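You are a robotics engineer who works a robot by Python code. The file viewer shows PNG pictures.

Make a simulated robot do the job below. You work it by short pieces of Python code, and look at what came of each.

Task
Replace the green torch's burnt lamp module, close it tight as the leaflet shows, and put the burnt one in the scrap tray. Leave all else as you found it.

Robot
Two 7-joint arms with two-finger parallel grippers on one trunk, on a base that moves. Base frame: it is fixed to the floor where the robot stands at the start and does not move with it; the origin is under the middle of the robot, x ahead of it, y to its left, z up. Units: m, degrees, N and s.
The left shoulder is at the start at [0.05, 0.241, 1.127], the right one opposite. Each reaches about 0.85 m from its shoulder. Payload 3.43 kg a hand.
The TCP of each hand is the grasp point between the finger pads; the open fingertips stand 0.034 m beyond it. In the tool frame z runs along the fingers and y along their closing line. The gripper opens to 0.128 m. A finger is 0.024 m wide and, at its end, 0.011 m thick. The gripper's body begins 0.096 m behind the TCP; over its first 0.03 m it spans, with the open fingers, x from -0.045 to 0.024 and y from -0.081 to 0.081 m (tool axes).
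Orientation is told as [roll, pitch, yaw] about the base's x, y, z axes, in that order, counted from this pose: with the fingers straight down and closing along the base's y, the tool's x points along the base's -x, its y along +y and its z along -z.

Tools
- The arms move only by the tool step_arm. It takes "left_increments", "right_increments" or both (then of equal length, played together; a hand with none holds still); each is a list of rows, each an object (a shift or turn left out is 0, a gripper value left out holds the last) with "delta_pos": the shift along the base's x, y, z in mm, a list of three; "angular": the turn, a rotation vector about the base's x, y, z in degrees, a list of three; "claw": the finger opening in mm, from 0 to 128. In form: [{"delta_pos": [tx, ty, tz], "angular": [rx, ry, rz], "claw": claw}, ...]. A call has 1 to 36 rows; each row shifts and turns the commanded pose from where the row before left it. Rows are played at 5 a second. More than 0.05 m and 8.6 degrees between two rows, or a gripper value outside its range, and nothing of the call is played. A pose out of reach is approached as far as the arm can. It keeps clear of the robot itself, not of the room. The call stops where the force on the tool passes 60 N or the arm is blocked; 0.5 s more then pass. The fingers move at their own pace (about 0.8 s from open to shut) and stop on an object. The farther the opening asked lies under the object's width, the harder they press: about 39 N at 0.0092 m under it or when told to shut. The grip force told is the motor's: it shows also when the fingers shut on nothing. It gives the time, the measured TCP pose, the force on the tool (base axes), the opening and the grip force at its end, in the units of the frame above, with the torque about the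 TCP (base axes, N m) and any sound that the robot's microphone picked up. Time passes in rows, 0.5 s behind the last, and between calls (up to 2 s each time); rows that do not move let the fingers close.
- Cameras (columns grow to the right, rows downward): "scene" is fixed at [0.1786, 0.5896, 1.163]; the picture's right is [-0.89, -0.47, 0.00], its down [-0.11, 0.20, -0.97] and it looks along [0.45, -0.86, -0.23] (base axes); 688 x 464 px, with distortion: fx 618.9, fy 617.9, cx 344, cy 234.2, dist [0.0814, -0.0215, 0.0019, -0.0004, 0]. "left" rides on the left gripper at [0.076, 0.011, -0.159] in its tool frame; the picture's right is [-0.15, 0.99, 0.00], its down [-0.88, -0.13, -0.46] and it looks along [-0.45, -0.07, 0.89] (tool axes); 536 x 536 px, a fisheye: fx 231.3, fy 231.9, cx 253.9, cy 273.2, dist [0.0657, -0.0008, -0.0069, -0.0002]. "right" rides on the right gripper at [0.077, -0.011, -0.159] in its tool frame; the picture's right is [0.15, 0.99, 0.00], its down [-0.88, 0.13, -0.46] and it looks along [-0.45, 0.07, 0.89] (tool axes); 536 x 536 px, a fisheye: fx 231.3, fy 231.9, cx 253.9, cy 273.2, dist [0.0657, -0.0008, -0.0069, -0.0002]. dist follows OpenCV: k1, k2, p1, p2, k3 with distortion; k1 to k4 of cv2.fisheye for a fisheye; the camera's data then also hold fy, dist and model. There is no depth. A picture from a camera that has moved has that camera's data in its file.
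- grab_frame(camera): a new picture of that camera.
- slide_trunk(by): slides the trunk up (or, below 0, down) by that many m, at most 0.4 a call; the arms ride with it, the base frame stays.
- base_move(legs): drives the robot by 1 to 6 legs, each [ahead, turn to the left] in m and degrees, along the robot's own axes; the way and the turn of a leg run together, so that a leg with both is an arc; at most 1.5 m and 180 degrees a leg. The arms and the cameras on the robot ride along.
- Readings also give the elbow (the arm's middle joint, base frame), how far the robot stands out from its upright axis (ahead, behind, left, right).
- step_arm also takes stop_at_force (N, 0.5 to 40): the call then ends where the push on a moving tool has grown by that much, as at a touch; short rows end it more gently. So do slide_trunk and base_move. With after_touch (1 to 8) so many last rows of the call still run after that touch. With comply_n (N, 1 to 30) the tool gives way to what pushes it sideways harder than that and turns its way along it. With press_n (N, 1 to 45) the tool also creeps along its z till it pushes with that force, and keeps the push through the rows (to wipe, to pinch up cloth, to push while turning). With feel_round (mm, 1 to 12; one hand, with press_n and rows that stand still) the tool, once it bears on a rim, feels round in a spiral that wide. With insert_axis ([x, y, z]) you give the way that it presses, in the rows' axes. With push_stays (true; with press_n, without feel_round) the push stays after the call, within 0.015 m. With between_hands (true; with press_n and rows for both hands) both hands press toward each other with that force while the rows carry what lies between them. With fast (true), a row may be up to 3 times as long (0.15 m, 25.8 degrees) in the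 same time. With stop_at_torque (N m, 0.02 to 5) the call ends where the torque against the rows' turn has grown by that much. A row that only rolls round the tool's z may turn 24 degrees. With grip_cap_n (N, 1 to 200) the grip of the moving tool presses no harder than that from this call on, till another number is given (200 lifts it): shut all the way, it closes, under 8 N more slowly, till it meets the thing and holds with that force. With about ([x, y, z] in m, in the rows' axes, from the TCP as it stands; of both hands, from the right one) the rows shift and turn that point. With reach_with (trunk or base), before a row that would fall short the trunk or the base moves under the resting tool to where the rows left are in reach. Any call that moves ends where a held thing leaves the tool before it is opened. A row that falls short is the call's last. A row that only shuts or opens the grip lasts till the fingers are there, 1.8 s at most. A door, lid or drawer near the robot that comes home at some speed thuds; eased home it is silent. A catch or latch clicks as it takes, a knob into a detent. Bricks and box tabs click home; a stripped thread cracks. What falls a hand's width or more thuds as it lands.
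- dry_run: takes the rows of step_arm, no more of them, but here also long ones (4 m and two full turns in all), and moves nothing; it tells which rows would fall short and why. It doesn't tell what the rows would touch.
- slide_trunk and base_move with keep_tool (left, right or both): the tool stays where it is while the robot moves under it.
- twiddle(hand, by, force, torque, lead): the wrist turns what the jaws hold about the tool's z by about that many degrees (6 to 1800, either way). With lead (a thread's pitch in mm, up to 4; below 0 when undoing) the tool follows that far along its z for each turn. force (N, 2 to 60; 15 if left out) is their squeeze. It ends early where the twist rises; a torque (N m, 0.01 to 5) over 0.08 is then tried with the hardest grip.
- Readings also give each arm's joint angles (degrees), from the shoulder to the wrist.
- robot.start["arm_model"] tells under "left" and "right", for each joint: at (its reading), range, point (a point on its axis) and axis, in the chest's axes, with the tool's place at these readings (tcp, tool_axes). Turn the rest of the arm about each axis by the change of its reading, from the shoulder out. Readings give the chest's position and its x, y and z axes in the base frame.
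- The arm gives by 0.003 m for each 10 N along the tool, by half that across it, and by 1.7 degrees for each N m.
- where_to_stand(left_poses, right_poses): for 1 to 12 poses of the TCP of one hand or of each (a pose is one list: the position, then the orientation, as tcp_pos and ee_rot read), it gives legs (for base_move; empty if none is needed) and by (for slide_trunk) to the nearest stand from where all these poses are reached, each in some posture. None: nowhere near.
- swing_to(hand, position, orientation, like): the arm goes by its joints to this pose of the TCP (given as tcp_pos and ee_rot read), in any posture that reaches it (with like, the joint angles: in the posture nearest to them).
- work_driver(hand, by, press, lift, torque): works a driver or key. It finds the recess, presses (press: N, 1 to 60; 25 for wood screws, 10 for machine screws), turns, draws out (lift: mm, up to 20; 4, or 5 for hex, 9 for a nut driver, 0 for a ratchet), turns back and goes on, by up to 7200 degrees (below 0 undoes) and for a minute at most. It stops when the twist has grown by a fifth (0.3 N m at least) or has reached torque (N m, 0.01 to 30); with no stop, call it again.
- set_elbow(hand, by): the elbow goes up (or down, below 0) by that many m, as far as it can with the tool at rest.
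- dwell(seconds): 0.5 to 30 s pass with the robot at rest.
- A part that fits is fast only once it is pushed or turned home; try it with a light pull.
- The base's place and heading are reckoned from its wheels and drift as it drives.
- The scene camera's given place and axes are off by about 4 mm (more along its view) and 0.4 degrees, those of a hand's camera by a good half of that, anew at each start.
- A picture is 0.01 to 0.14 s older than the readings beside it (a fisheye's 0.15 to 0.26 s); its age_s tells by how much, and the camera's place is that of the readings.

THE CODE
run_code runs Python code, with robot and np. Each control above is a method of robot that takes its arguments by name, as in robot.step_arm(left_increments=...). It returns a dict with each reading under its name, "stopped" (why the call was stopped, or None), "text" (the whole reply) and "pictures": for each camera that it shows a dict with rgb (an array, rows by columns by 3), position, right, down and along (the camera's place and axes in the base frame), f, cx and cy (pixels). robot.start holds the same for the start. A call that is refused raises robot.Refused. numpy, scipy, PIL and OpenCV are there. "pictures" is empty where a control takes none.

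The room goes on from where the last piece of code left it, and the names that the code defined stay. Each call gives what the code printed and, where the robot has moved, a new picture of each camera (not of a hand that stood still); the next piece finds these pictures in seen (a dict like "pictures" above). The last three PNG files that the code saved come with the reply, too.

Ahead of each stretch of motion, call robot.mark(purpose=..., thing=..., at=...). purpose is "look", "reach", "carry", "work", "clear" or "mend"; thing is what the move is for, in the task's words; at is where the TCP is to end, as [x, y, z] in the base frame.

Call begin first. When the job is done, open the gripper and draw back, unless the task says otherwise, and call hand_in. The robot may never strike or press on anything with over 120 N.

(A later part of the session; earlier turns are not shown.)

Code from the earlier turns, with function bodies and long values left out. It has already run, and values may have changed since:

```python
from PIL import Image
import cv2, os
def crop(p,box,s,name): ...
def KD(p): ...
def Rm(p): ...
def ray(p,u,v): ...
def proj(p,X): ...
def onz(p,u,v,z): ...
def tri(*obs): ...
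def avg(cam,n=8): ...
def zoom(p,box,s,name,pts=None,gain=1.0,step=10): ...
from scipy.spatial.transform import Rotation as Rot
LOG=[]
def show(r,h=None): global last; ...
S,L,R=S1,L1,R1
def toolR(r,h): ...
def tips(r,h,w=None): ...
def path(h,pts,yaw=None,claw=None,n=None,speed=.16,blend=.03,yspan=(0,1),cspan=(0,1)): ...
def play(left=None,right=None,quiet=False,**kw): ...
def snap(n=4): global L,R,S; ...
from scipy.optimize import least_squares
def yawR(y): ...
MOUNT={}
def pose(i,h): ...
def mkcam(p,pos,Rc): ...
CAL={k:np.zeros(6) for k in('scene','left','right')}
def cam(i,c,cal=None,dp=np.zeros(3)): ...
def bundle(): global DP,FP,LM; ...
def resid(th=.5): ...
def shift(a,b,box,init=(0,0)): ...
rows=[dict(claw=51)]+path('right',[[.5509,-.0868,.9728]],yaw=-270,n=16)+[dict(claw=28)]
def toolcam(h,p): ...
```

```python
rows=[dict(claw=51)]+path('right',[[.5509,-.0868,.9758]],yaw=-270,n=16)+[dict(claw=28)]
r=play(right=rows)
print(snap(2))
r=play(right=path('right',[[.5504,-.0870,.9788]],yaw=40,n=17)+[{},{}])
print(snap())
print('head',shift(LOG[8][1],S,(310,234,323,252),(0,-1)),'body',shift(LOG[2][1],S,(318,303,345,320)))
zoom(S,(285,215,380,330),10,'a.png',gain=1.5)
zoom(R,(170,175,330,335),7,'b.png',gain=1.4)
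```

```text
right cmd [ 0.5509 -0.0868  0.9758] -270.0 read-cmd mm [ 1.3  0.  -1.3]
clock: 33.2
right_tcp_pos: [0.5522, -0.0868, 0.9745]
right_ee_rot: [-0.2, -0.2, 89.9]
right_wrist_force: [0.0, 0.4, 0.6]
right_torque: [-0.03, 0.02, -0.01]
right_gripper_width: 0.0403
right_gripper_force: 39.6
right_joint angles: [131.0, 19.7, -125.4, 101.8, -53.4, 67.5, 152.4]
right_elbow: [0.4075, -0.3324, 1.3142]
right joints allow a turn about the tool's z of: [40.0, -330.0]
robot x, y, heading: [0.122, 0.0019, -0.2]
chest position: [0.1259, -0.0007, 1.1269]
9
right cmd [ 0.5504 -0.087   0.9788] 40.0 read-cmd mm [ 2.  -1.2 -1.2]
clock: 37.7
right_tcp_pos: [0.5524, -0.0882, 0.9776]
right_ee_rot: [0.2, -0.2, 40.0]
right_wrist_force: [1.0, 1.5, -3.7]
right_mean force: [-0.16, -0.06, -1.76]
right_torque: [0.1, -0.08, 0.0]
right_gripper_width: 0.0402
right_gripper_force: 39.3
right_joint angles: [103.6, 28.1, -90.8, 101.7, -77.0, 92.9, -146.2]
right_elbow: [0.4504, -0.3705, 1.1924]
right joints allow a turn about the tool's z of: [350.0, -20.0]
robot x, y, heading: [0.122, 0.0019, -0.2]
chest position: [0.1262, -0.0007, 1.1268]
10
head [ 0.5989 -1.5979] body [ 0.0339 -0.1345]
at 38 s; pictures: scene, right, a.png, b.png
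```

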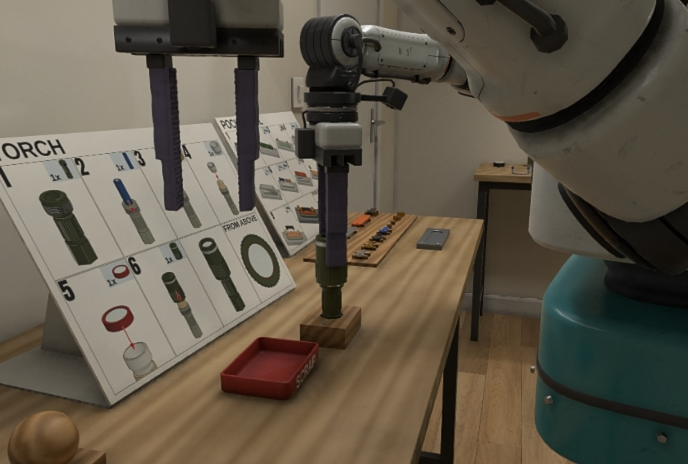

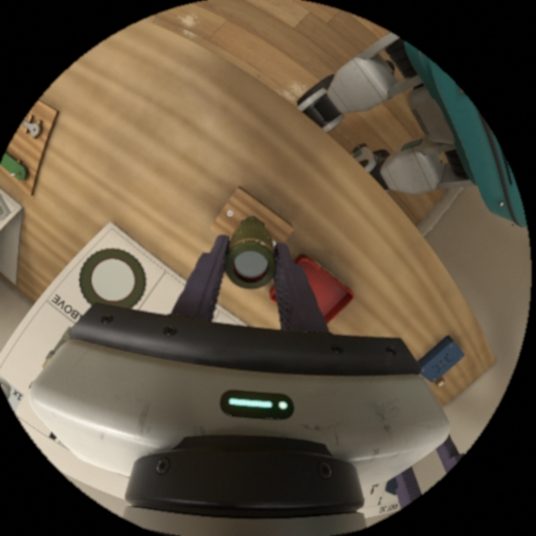

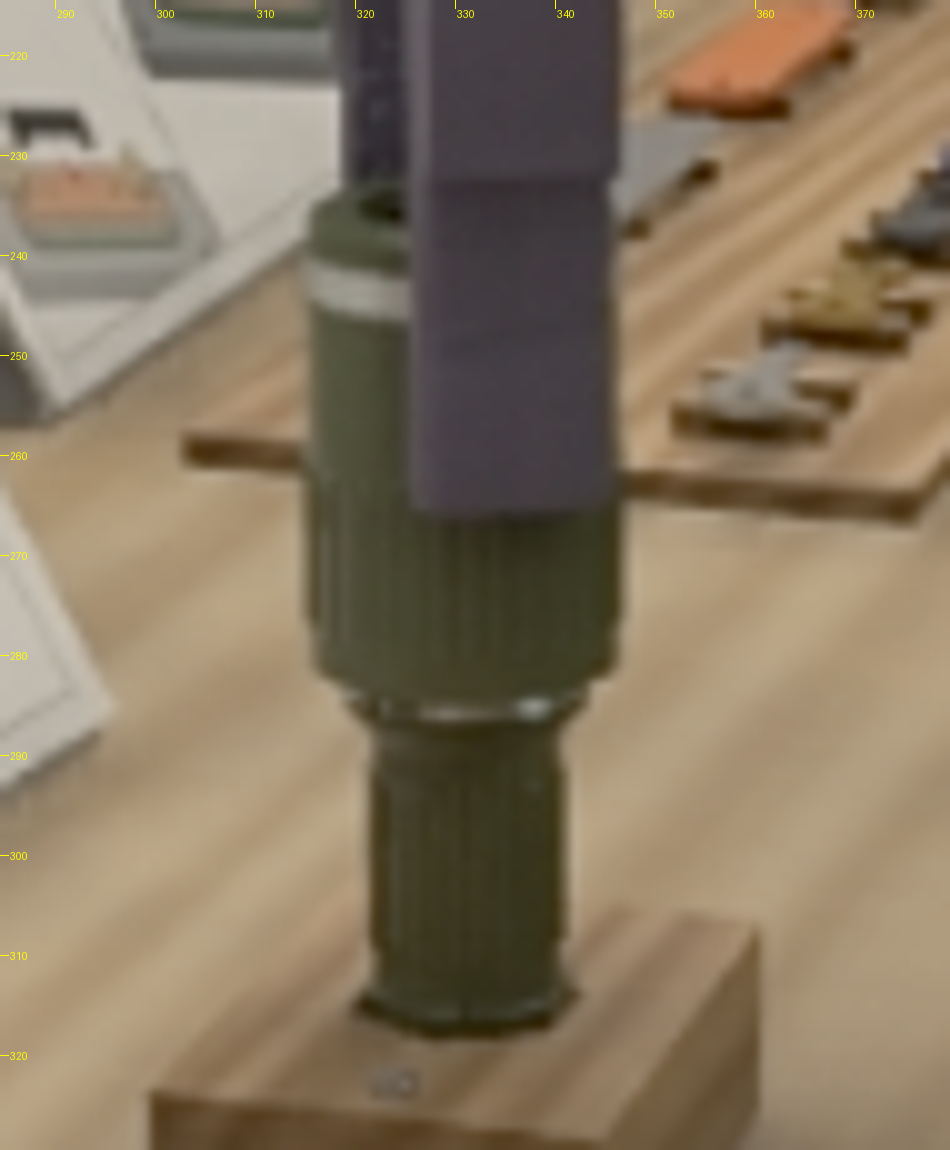

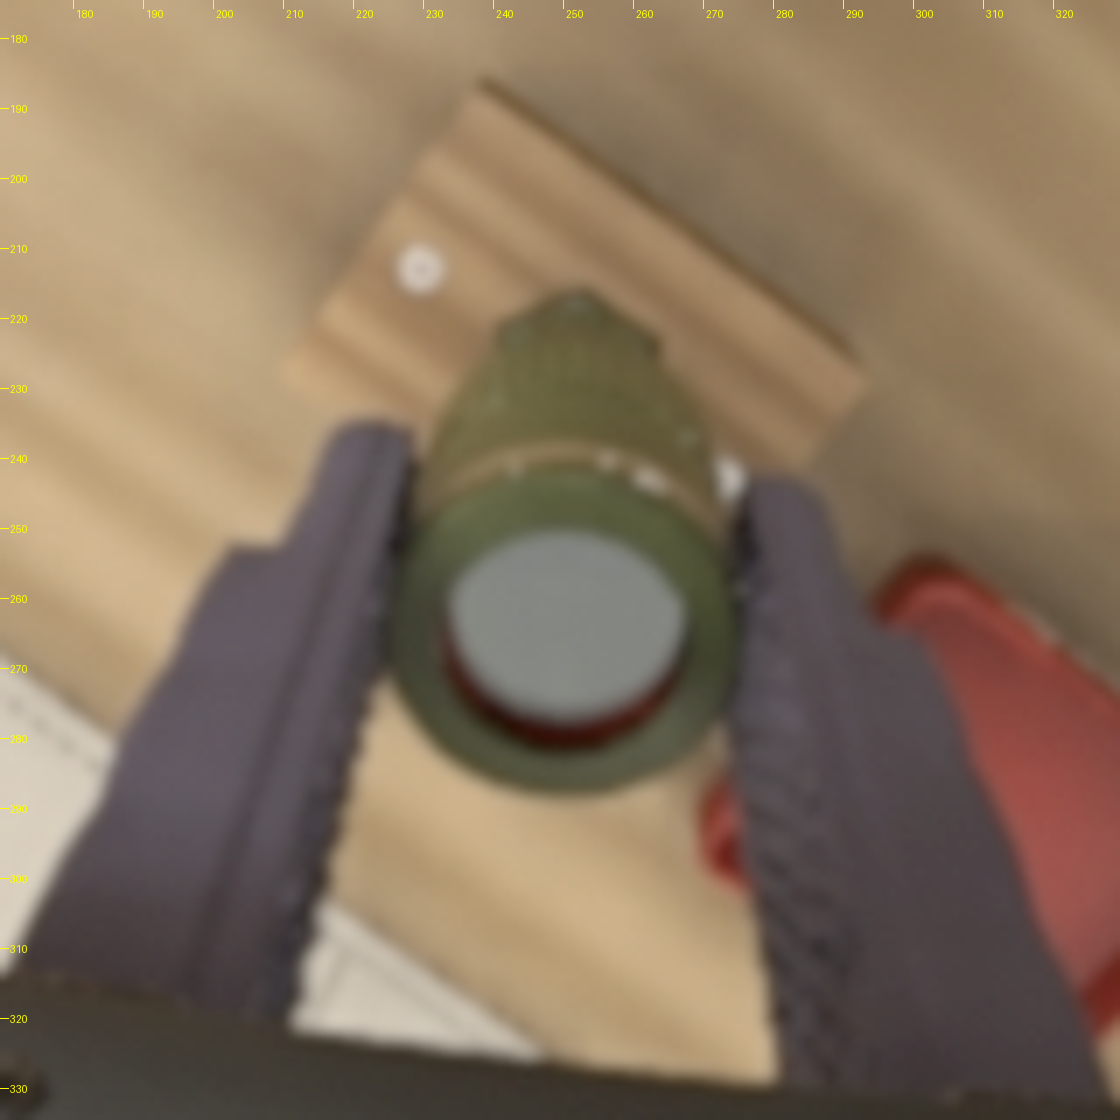

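```python
def strip(ids,box,s,name,k=1,gain=1.6):
    ims=[]
    for i in ids:
        zoom(LOG[i][k],box,s,'/tmp/t.jpg',gain=gain); ims.append(np.array(Image.open('/tmp/t.jpg')))
    Image.fromarray(np.hstack(ims)).save(name)
strip([2,8,9,10],(312,272,350,324),11,'a.png',gain=2)
for i in (8,9,10): print(shift(LOG[2][1],LOG[i][1],(319,305,344,314)))
```

```text
[-0.1606 -0.0606]
[-0.0239  0.1011]
[ 0.0255 -0.5091]
at 38 s; pictures: a.png
```

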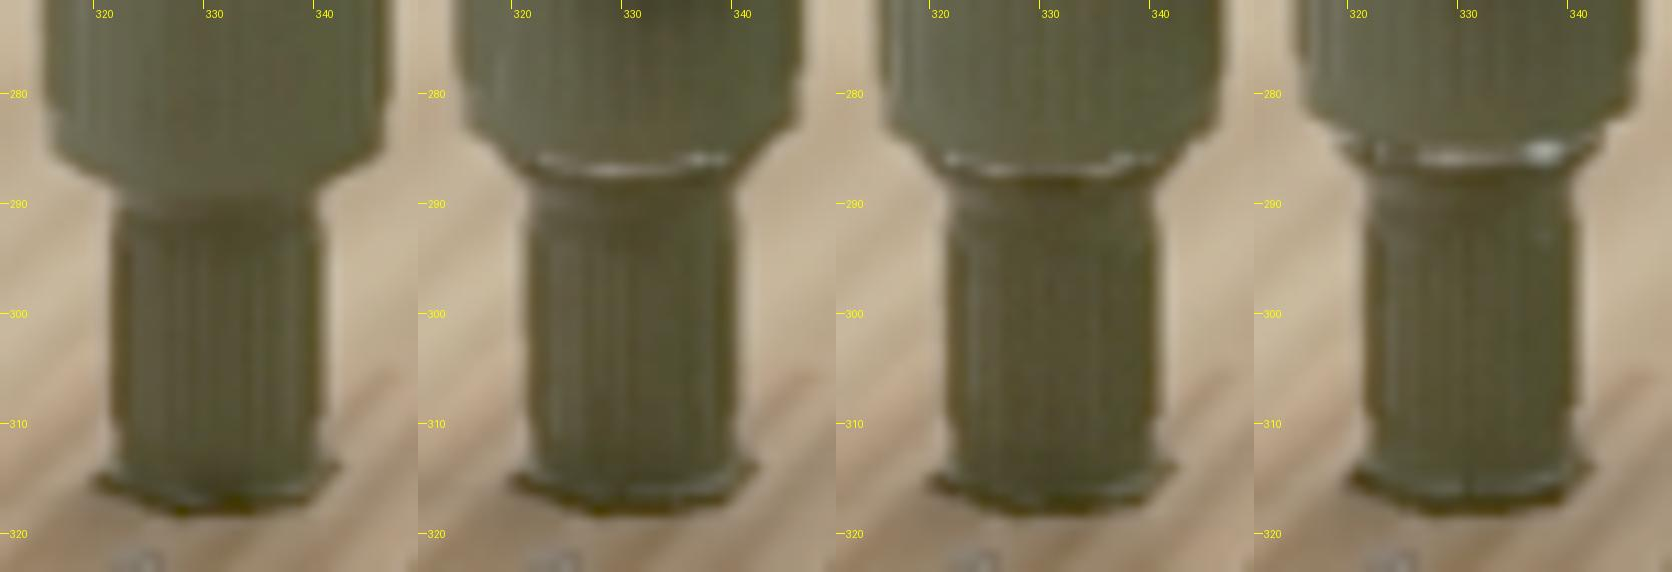

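```python
rows=[dict(claw=51,delta_pos=[0,0,-1])]+path('right',[[.5504,-.0868,.978]],yaw=-270,n=16)+[dict(claw=28)]
r=play(right=rows)
print(snap(2))
r=play(right=path('right',[[.5502,-.0868,.9808]],yaw=40,n=17)+[{},{}])
print(snap())
print('head',shift(LOG[8][1],S,(310,234,323,252),(0,-3)),'body',shift(LOG[2][1],S,(319,305,344,314)))
strip([2,10,11,12],(312,262,350,324),11,'a.png',gain=2)
zoom(R,(170,175,330,335),7,'b.png',gain=1.4)
```

```text
right cmd [ 0.5504 -0.0868  0.977 ] -270.0 read-cmd mm [-0.2 -0.2 -0.9]
clock: 42.7
right_tcp_pos: [0.5502, -0.087, 0.9761]
right_ee_rot: [0.0, -0.1, 89.9]
right_wrist_force: [0.6, -0.5, 2.6]
right_torque: [-0.03, 0.08, -0.02]
right_gripper_width: 0.0402
right_gripper_force: 39.2
right_joint angles: [131.6, 19.3, -125.7, 101.9, -52.9, 67.4, 152.3]
right_elbow: [0.4058, -0.33, 1.3172]
right joints allow a turn about the tool's z of: [40.0, -330.0]
robot x, y, heading: [0.122, 0.0019, -0.2]
chest position: [0.1258, -0.0007, 1.127]
11
right cmd [ 0.5502 -0.0868  0.9808] 40.0 read-cmd mm [ 0.4  1.3 -3.2]
clock: 46.7
right_tcp_pos: [0.5506, -0.0855, 0.9776]
right_ee_rot: [0.0, 0.1, 40.2]
right_wrist_force: [-1.2, 1.7, -2.1]
right_mean force: [-1.08, 1.03, -2.18]
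right_torque: [0.15, 0.08, -0.04]
right_gripper_width: 0.0402
right_gripper_force: 38.8
right_joint angles: [103.5, 27.9, -90.7, 101.5, -77.1, 93.1, -146.3]
right_elbow: [0.4506, -0.3687, 1.195]
right joints allow a turn about the tool's z of: [350.0, -20.0]
robot x, y, heading: [0.122, 0.0019, -0.2]
chest position: [0.1256, 0.0011, 1.1271]
12
head [ 0.517  -1.8391] body [0.023  0.0886]
at 47 s; pictures: scene, a.png, b.png
```

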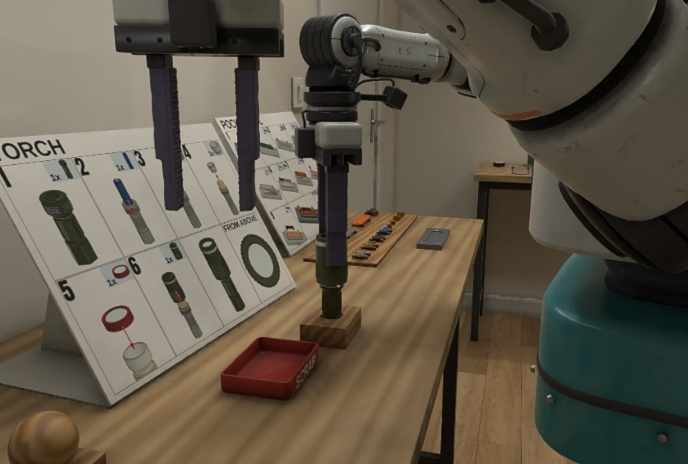

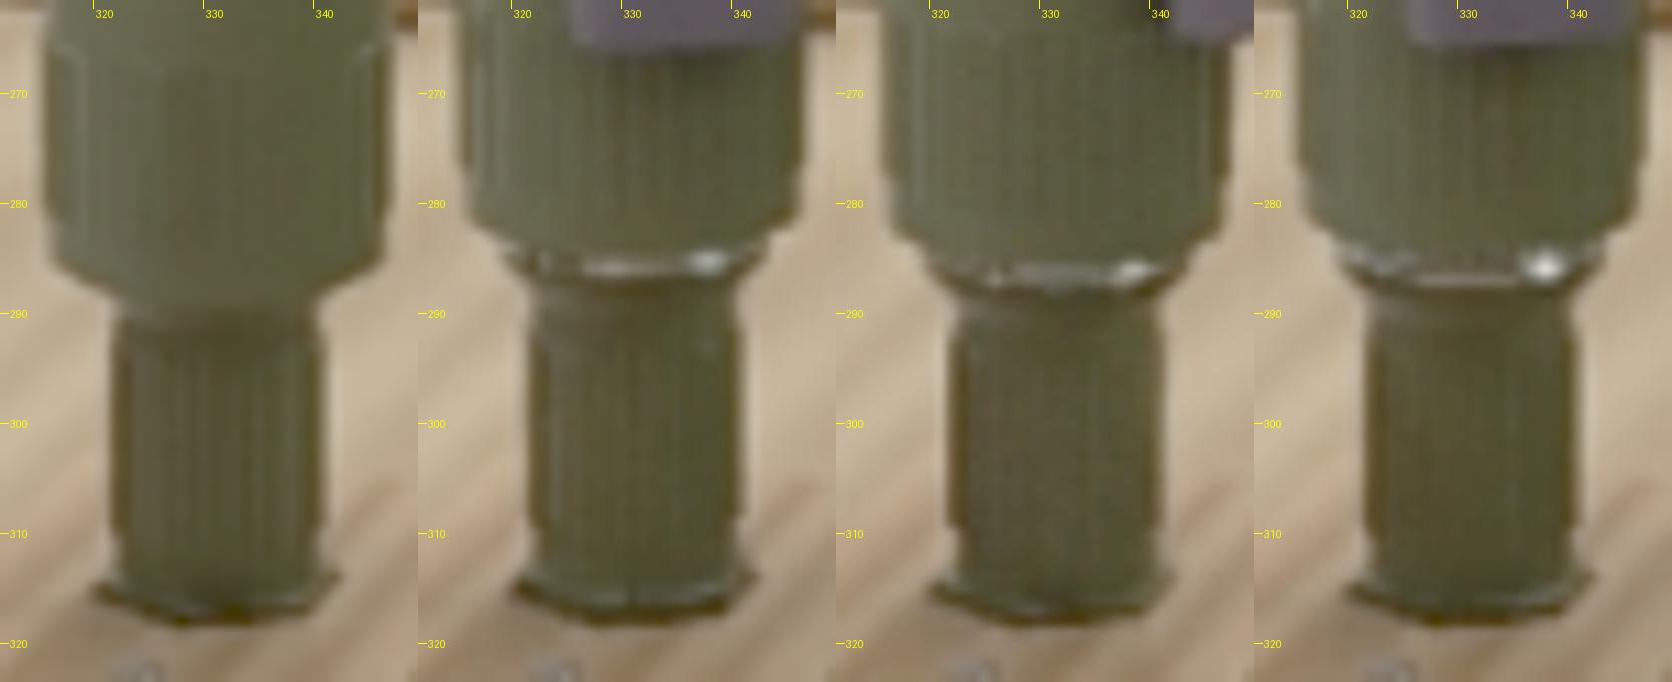

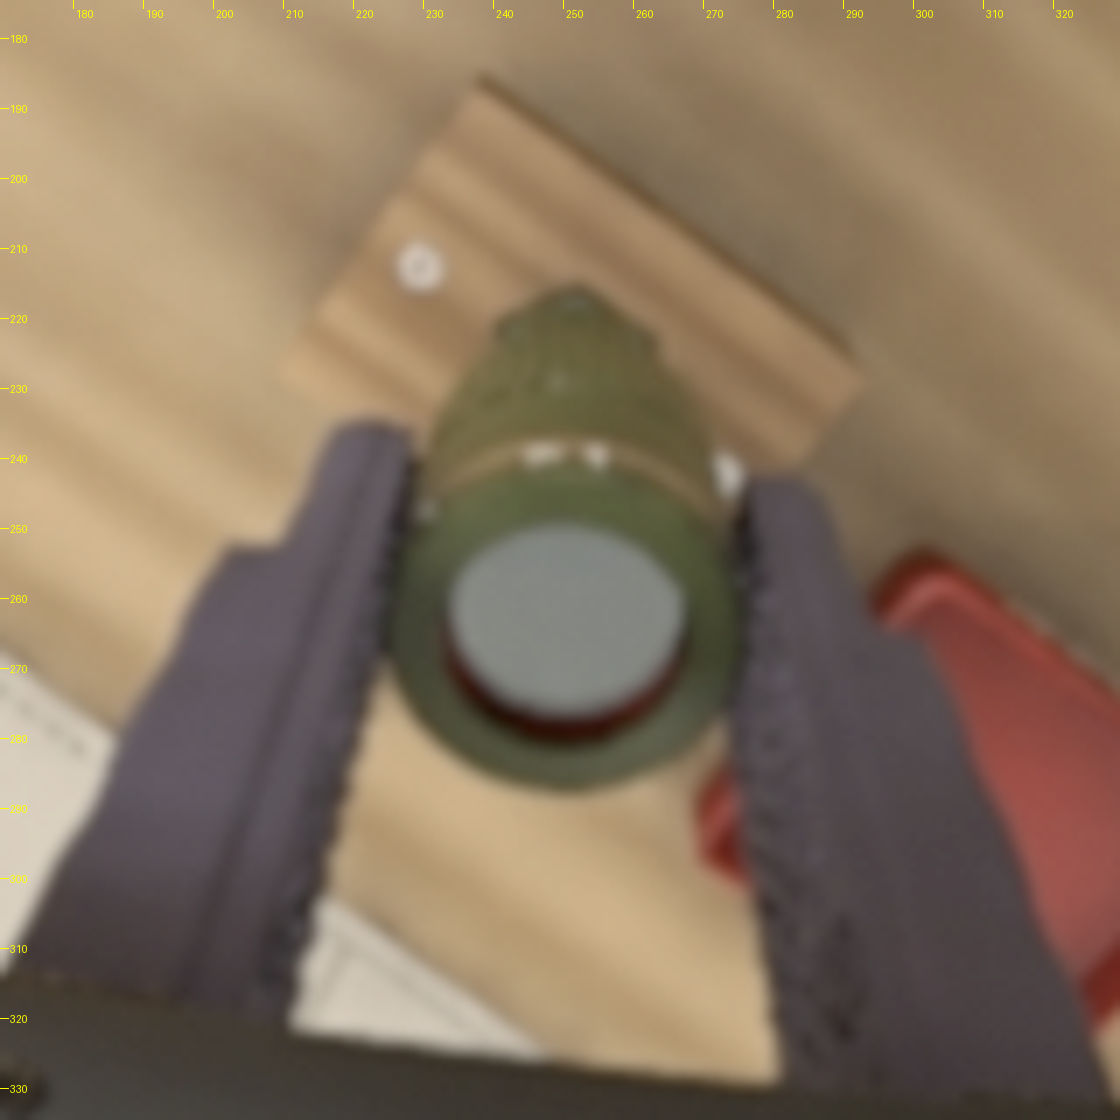

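```python
rows=[dict(claw=51)]+path('right',[[.5504,-.0868,.979]],yaw=-270,n=16)+[dict(claw=28)]
r=play(right=rows)
print(snap(2))
r=play(right=path('right',[[.5502,-.0868,.983]],yaw=40,n=17)+[{},{},{}])
print(snap())
print('head',shift(LOG[8][1],S,(310,234,323,252),(0,-4)),'body',shift(LOG[2][1],S,(319,305,344,314)))
strip([2,12,13,14],(312,262,350,324),11,'a.png',gain=2)
zoom(R,(170,175,330,335),7,'b.png',gain=1.4)
```

```text
right cmd [ 0.5504 -0.0868  0.979 ] -270.0 read-cmd mm [ 0.3  0.8 -1.6]
clock: 51.6
right_tcp_pos: [0.5507, -0.086, 0.9774]
right_ee_rot: [0.0, 0.0, 89.9]
right_wrist_force: [-0.6, 1.4, -0.2]
right_torque: [0.02, 0.02, -0.01]
right_gripper_width: 0.0411
right_gripper_force: 39.2
right_joint angles: [131.1, 19.8, -125.0, 101.8, -53.4, 68.0, 152.4]
right_elbow: [0.4062, -0.3318, 1.315]
right joints allow a turn about the tool's z of: [40.0, -330.0]
robot x, y, heading: [0.122, 0.0019, -0.2]
chest position: [0.1255, 0.001, 1.1269]
13
right cmd [ 0.5502 -0.0868  0.983 ] 40.0 read-cmd mm [ 1.3  0.2 -0.8]
clock: 55.7
right_tcp_pos: [0.5515, -0.0866, 0.9822]
right_ee_rot: [0.2, -0.1, 39.9]
right_wrist_force: [-0.2, -0.7, 0.1]
right_mean force: [-0.17, -0.14, -0.5]
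right_torque: [0.01, -0.02, 0.01]
right_gripper_width: 0.0411
right_gripper_force: 38.9
right_joint angles: [104.4, 28.0, -91.0, 101.4, -76.3, 93.0, -146.3]
right_elbow: [0.4478, -0.3703, 1.1957]
right joints allow a turn about the tool's z of: [350.0, -20.0]
robot x, y, heading: [0.122, 0.0019, -0.2]
chest position: [0.1247, -0.0002, 1.1262]
14
head [ 0.7692 -4.8348] body [-0.01    0.0982]
at 56 s; pictures: scene, right, a.png, b.png
```

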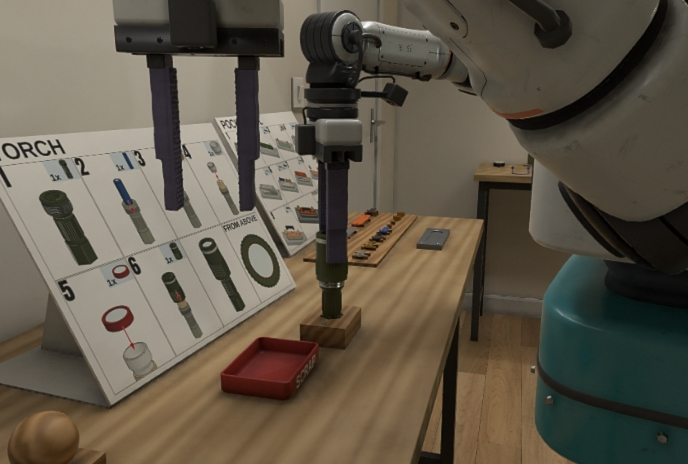

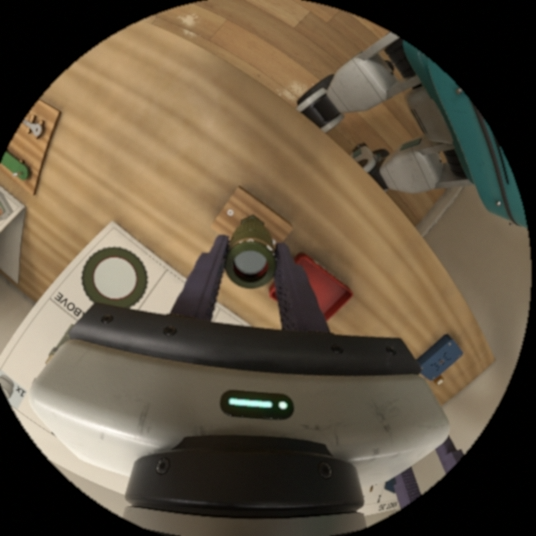

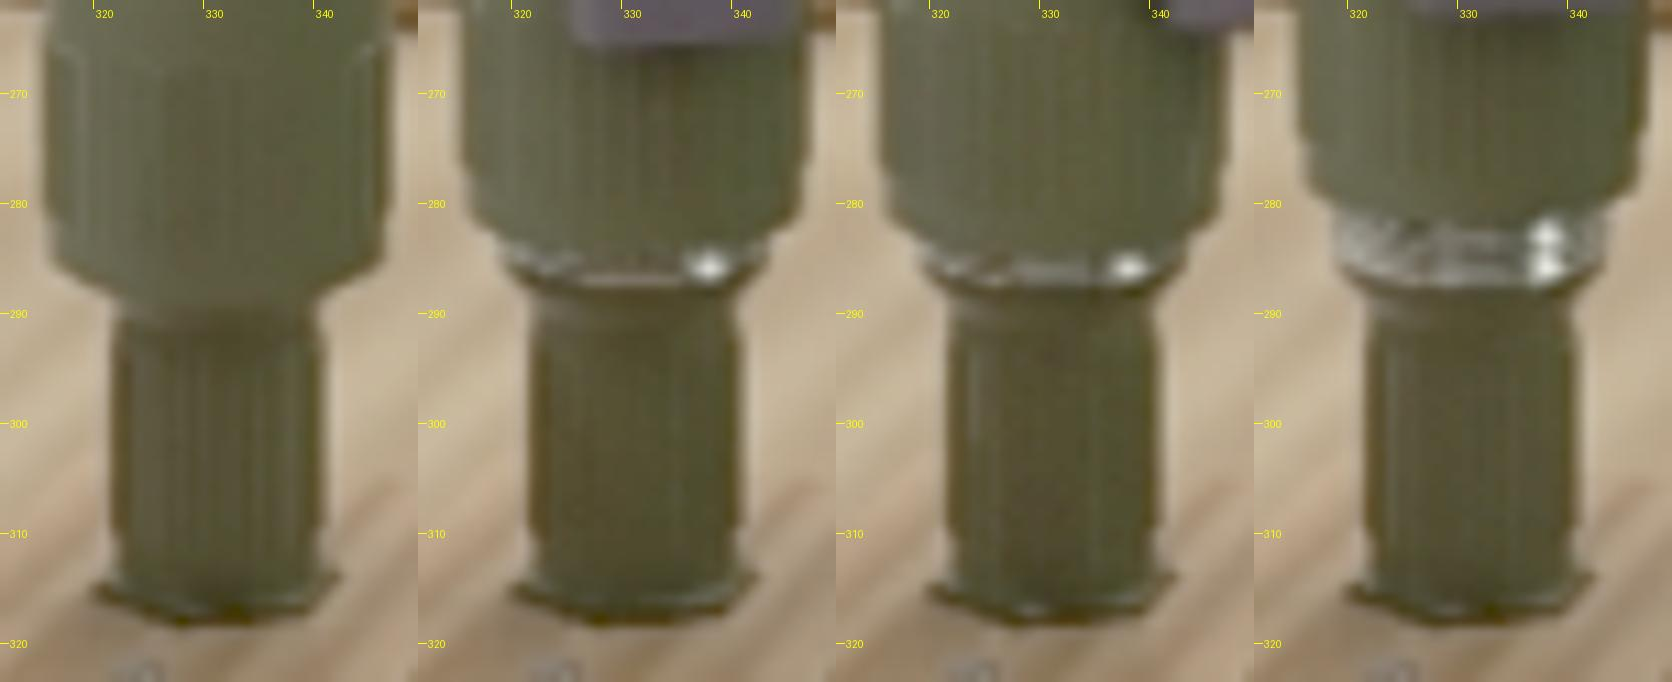

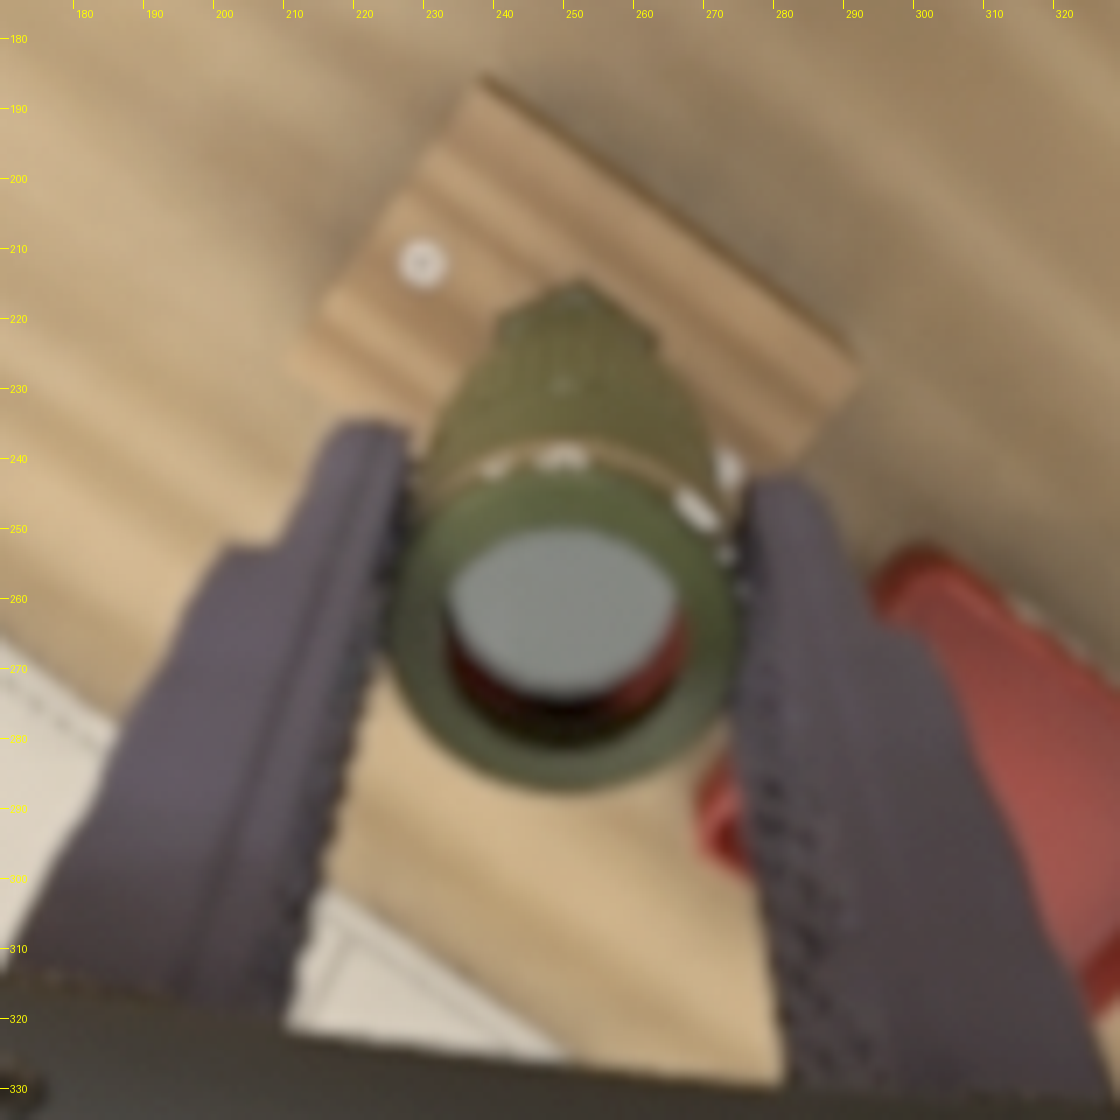

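```python
robot.mark(purpose='carry',thing="green torch's head",at=[.5502,-.0868,1.043])
r=play(right=path('right',[[.5502,-.0868,1.043]],n=12))
print(snap(6))
zoom(S,(300,215,365,325),11,'a.png',gain=1.5)
zoom(L,(265,0,355,85),13,'b.png',gain=1.4)
zoom(R,(170,175,330,335),7,'c.png',gain=1.4)
```

```text
right cmd [ 0.5502 -0.0868  1.043 ] 40.0 read-cmd mm [-0.6 -0.8 -1.6]
clock: 58.4
right_tcp_pos: [0.5496, -0.0876, 1.0414]
right_ee_rot: [0.2, -0.1, 40.4]
right_wrist_force: [0.7, -0.1, -0.7]
right_torque: [-0.03, 0.02, -0.01]
right_gripper_width: 0.0411
right_gripper_force: 38.2
right_joint angles: [109.3, 26.6, -86.7, 97.0, -71.1, 99.4, -148.0]
right_elbow: [0.4427, -0.362, 1.2224]
right joints allow a turn about the tool's z of: [350.0, -20.0]
robot x, y, heading: [0.122, 0.0019, -0.2]
chest position: [0.1248, -0.0001, 1.1262]
15
at 58 s; pictures: scene, right, a.png, b.png, c.png
```

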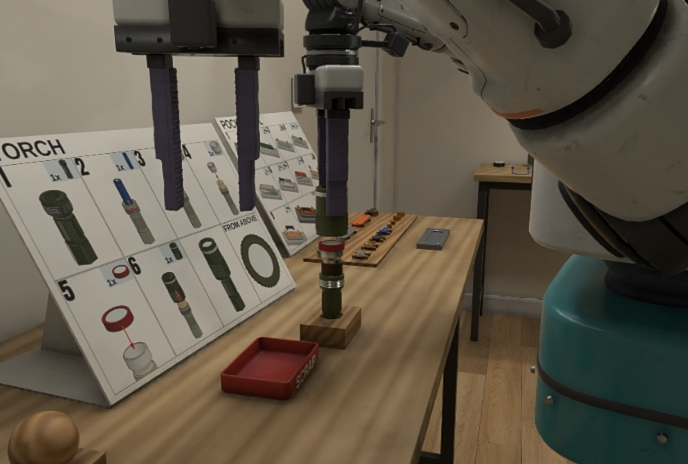

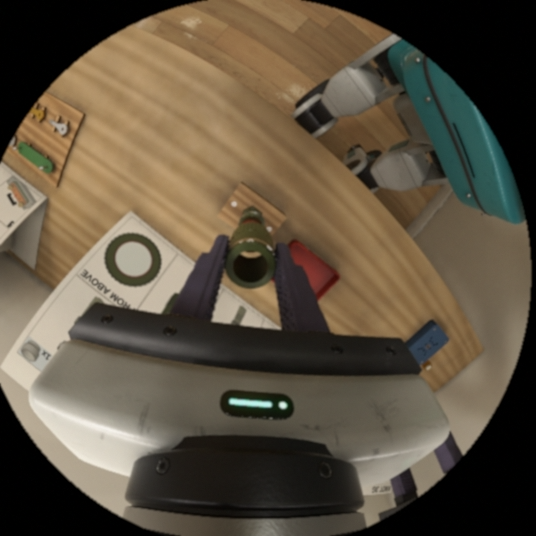

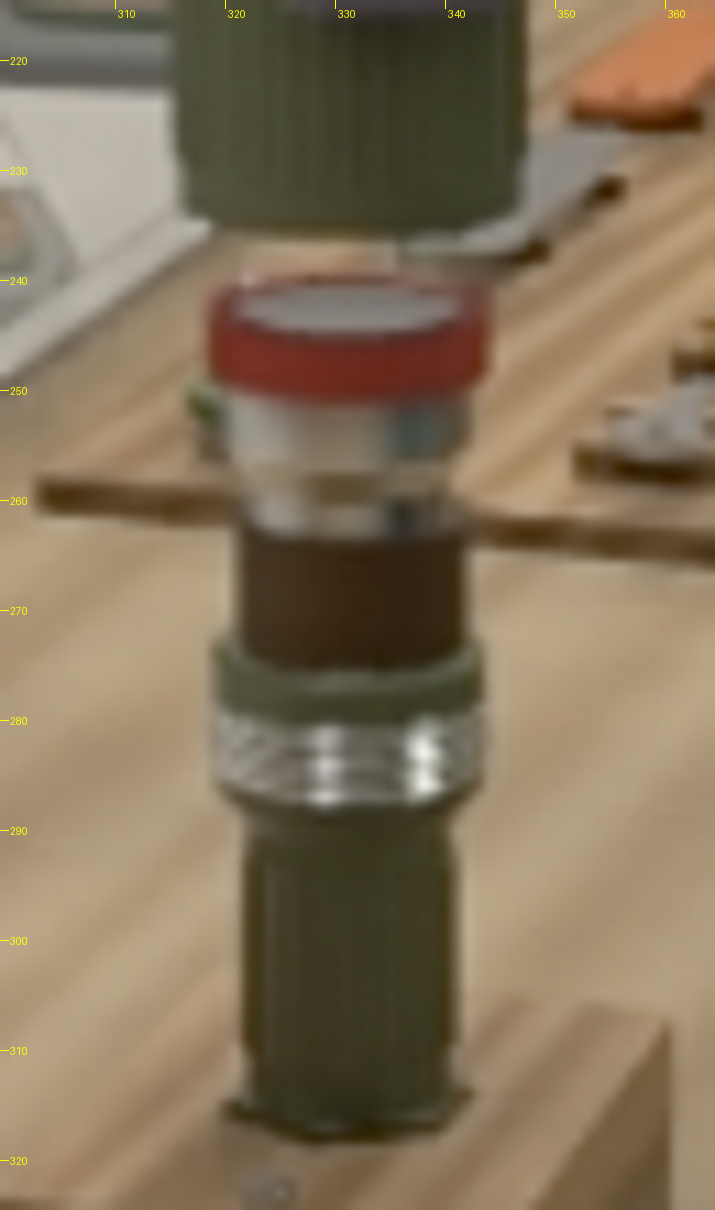

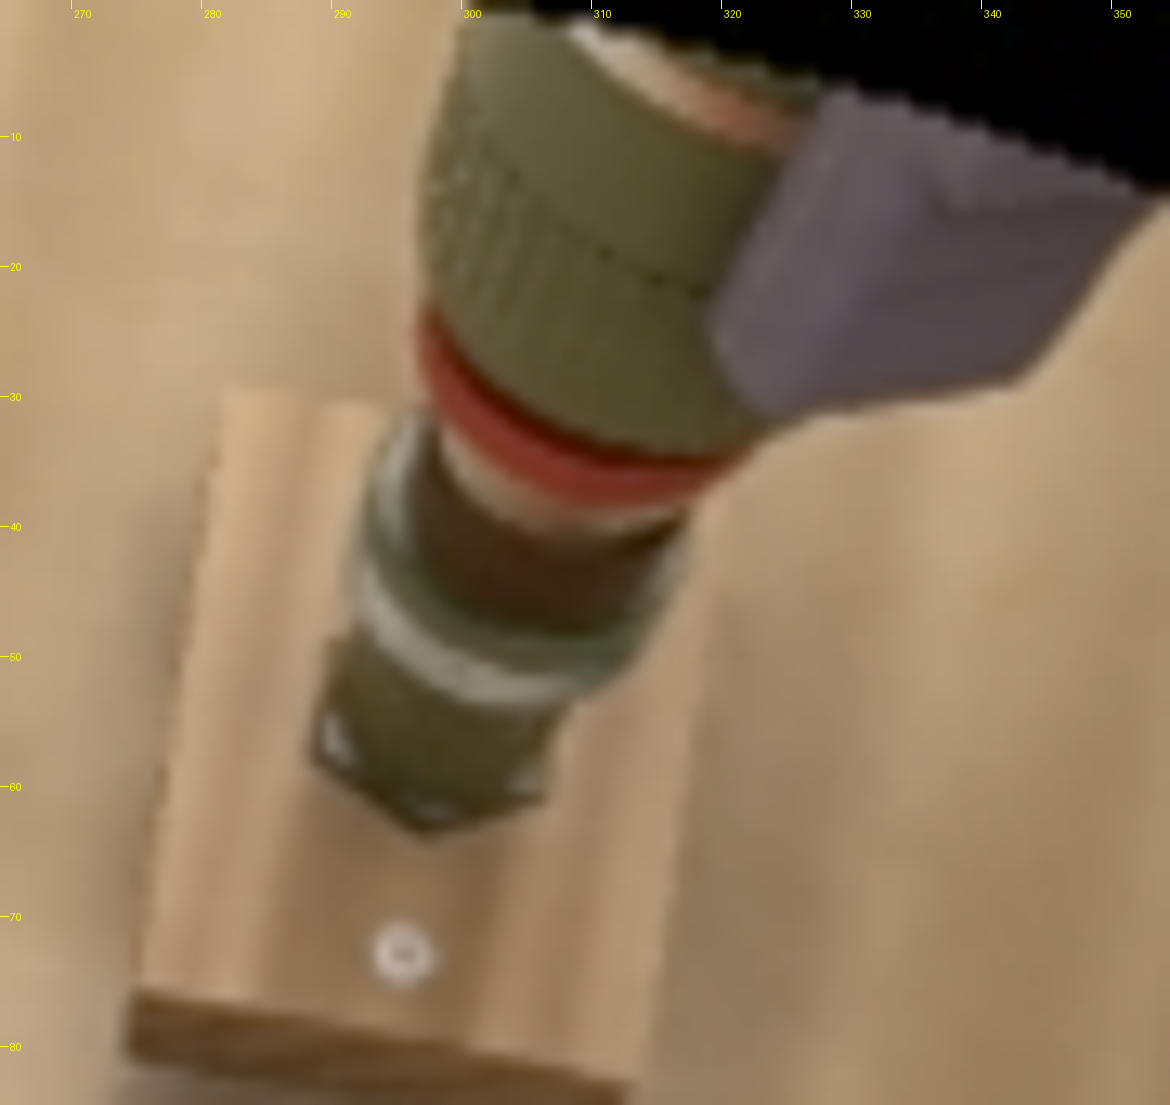

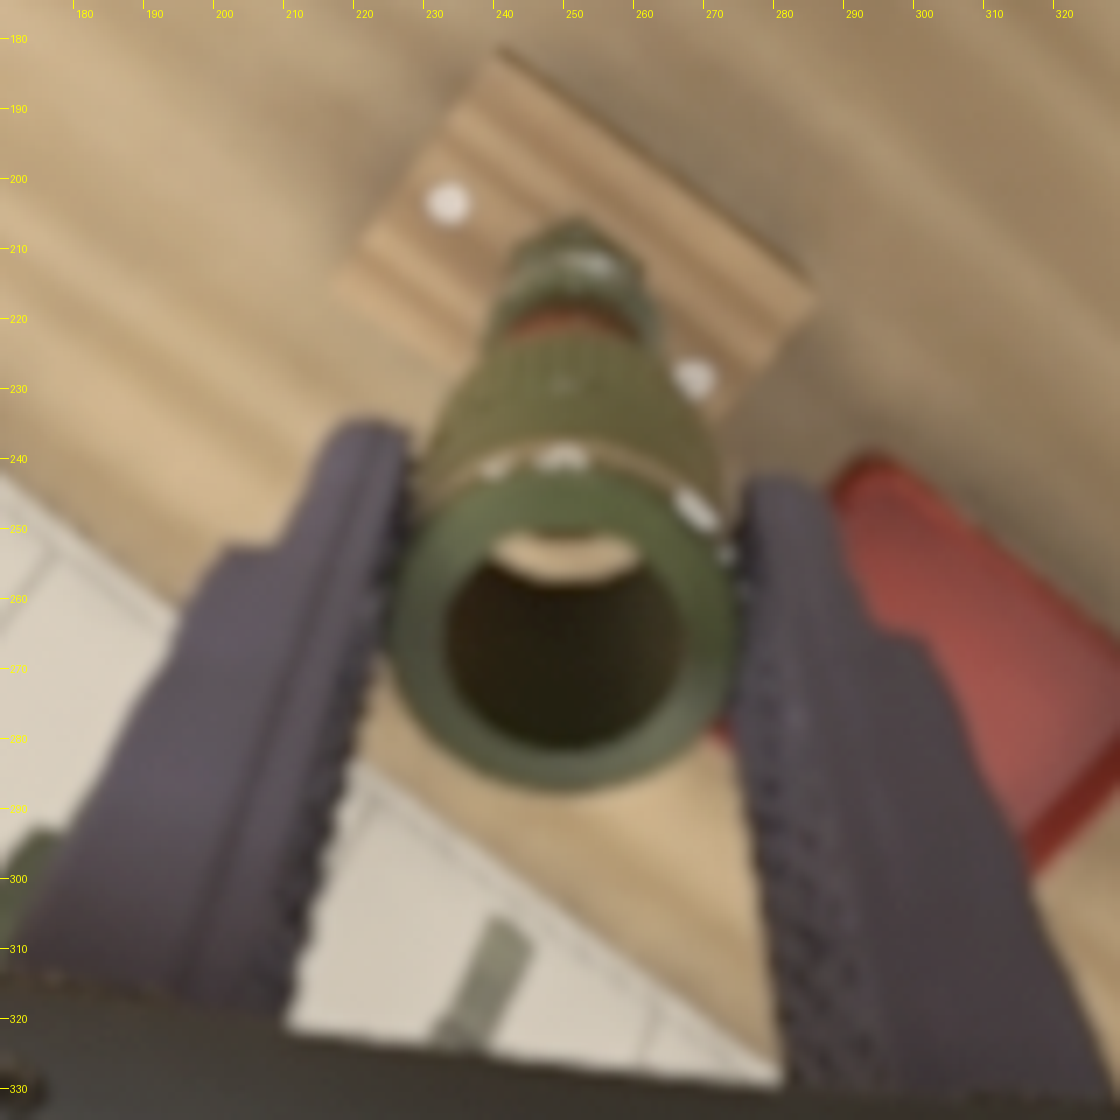

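```python
S,L,R=LOG[15][1:4]
cs=cam(15,'scene'); AX=np.array([.5512,-.0870])
dirv=np.r_[cs['position'][:2]-AX]; dirv/=np.linalg.norm(dirv)
def zfront(v,rad,c=None,ax=None):
    c=cs if c is None else c; ax=AX if ax is None else np.array(ax)
    d=c['position'][:2]-ax; d/=np.linalg.norm(d)
    zs=np.linspace(.82,1.06,2401); pv=proj(c,np.c_[np.tile(ax+d*rad,(len(zs),1)),zs])[:,1]; return zs[np.argmin(abs(pv-v))]
print([zfront(*a) for a in[(245.1,.0165),(251.3,.0165),(257.5,.0145),(263.6,.013),(275.5,.0137),(236,.02)]])
rr=path('right',[[.5502,-.0868,1.056],[.45,-.30,1.03]],yaw=-25,n=12,blend=.02,yspan=(.1,1))
ll=[{},{}]+path('left',[[.5505,-.0878,1.045],[.5505,-.0878,1.012]],claw=48,n=13)
d=robot.dry_run(left_increments=ll,right_increments=rr+[{}]*3); print(d['text'])
print(robot.dry_run(left_increments=ll+[dict(delta_pos=[0,0,-52]),dict(delta_pos=[0,0,52]),dict(delta_pos=[-95,68,0]),dict(delta_pos=[0,0,-136]),dict(delta_pos=[-15,55,0])],right_increments=rr+[{}]*8)['text'])
if 'every row' in d['text']:
    robot.mark(purpose='reach',thing="torch's lens",at=[.5505,-.0878,.993])
    r=play(ll,rr)
    print(snap(6))
    zoom(S,(295,215,370,300),13,'a.png',gain=1.5)
    zoom(L,(195,180,315,300),9,'b.png',gain=1.4)
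    u,v=proj(cam(len(LOG)-1,'right'),[.551,-.087,.95])[0].astype(int); zoom(R,(u-45,v-45,u+45,v+45),12,'c.png',gain=1.4)
```

```text
[np.float64(0.9669), np.float64(0.9588), np.float64(0.9501), np.float64(0.9416), np.float64(0.926), np.float64(0.9796)]
every row is in reach
every row is in reach
left cmd [ 0.5505 -0.0878  1.012 ] 118.0 read-cmd mm [0.2 0.2 0. ]
right cmd [ 0.45 -0.3   1.03] -25.0 read-cmd mm [ 2.2  0.6 -1.3]
clock: 61.8
left_tcp_pos: [0.5507, -0.0876, 1.012]
left_ee_rot: [0.0, 0.1, 118.0]
left_wrist_force: [0.5, 0.0, -1.0]
left_torque: [0.02, 0.01, -0.01]
left_gripper_width: 0.0489
left_gripper_force: 0.0
left_joint angles: [122.6, -6.2, -109.5, 73.4, -52.0, 80.3, 8.7]
left_elbow: [0.4377, 0.1891, 1.2846]
right_tcp_pos: [0.4522, -0.2994, 1.0287]
right_ee_rot: [-0.1, 0.0, -25.0]
right_wrist_force: [-0.2, -0.5, -0.4]
right_torque: [0.02, -0.01, -0.01]
right_gripper_width: 0.0411
right_gripper_force: 38.9
right_joint angles: [116.8, 71.6, -90.3, 125.6, -68.2, 105.2, -98.4]
right_elbow: [0.2755, -0.5294, 1.1782]
left joints allow a turn about the tool's z of: [190.0, -100.0]
right joints allow a turn about the tool's z of: [270.0, -70.0]
robot x, y, heading: [0.122, 0.0019, -0.2]
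chest position: [0.1248, -0.0002, 1.1263]
16
at 62 s; pictures: scene, right, left, a.png, b.png, c.png
```

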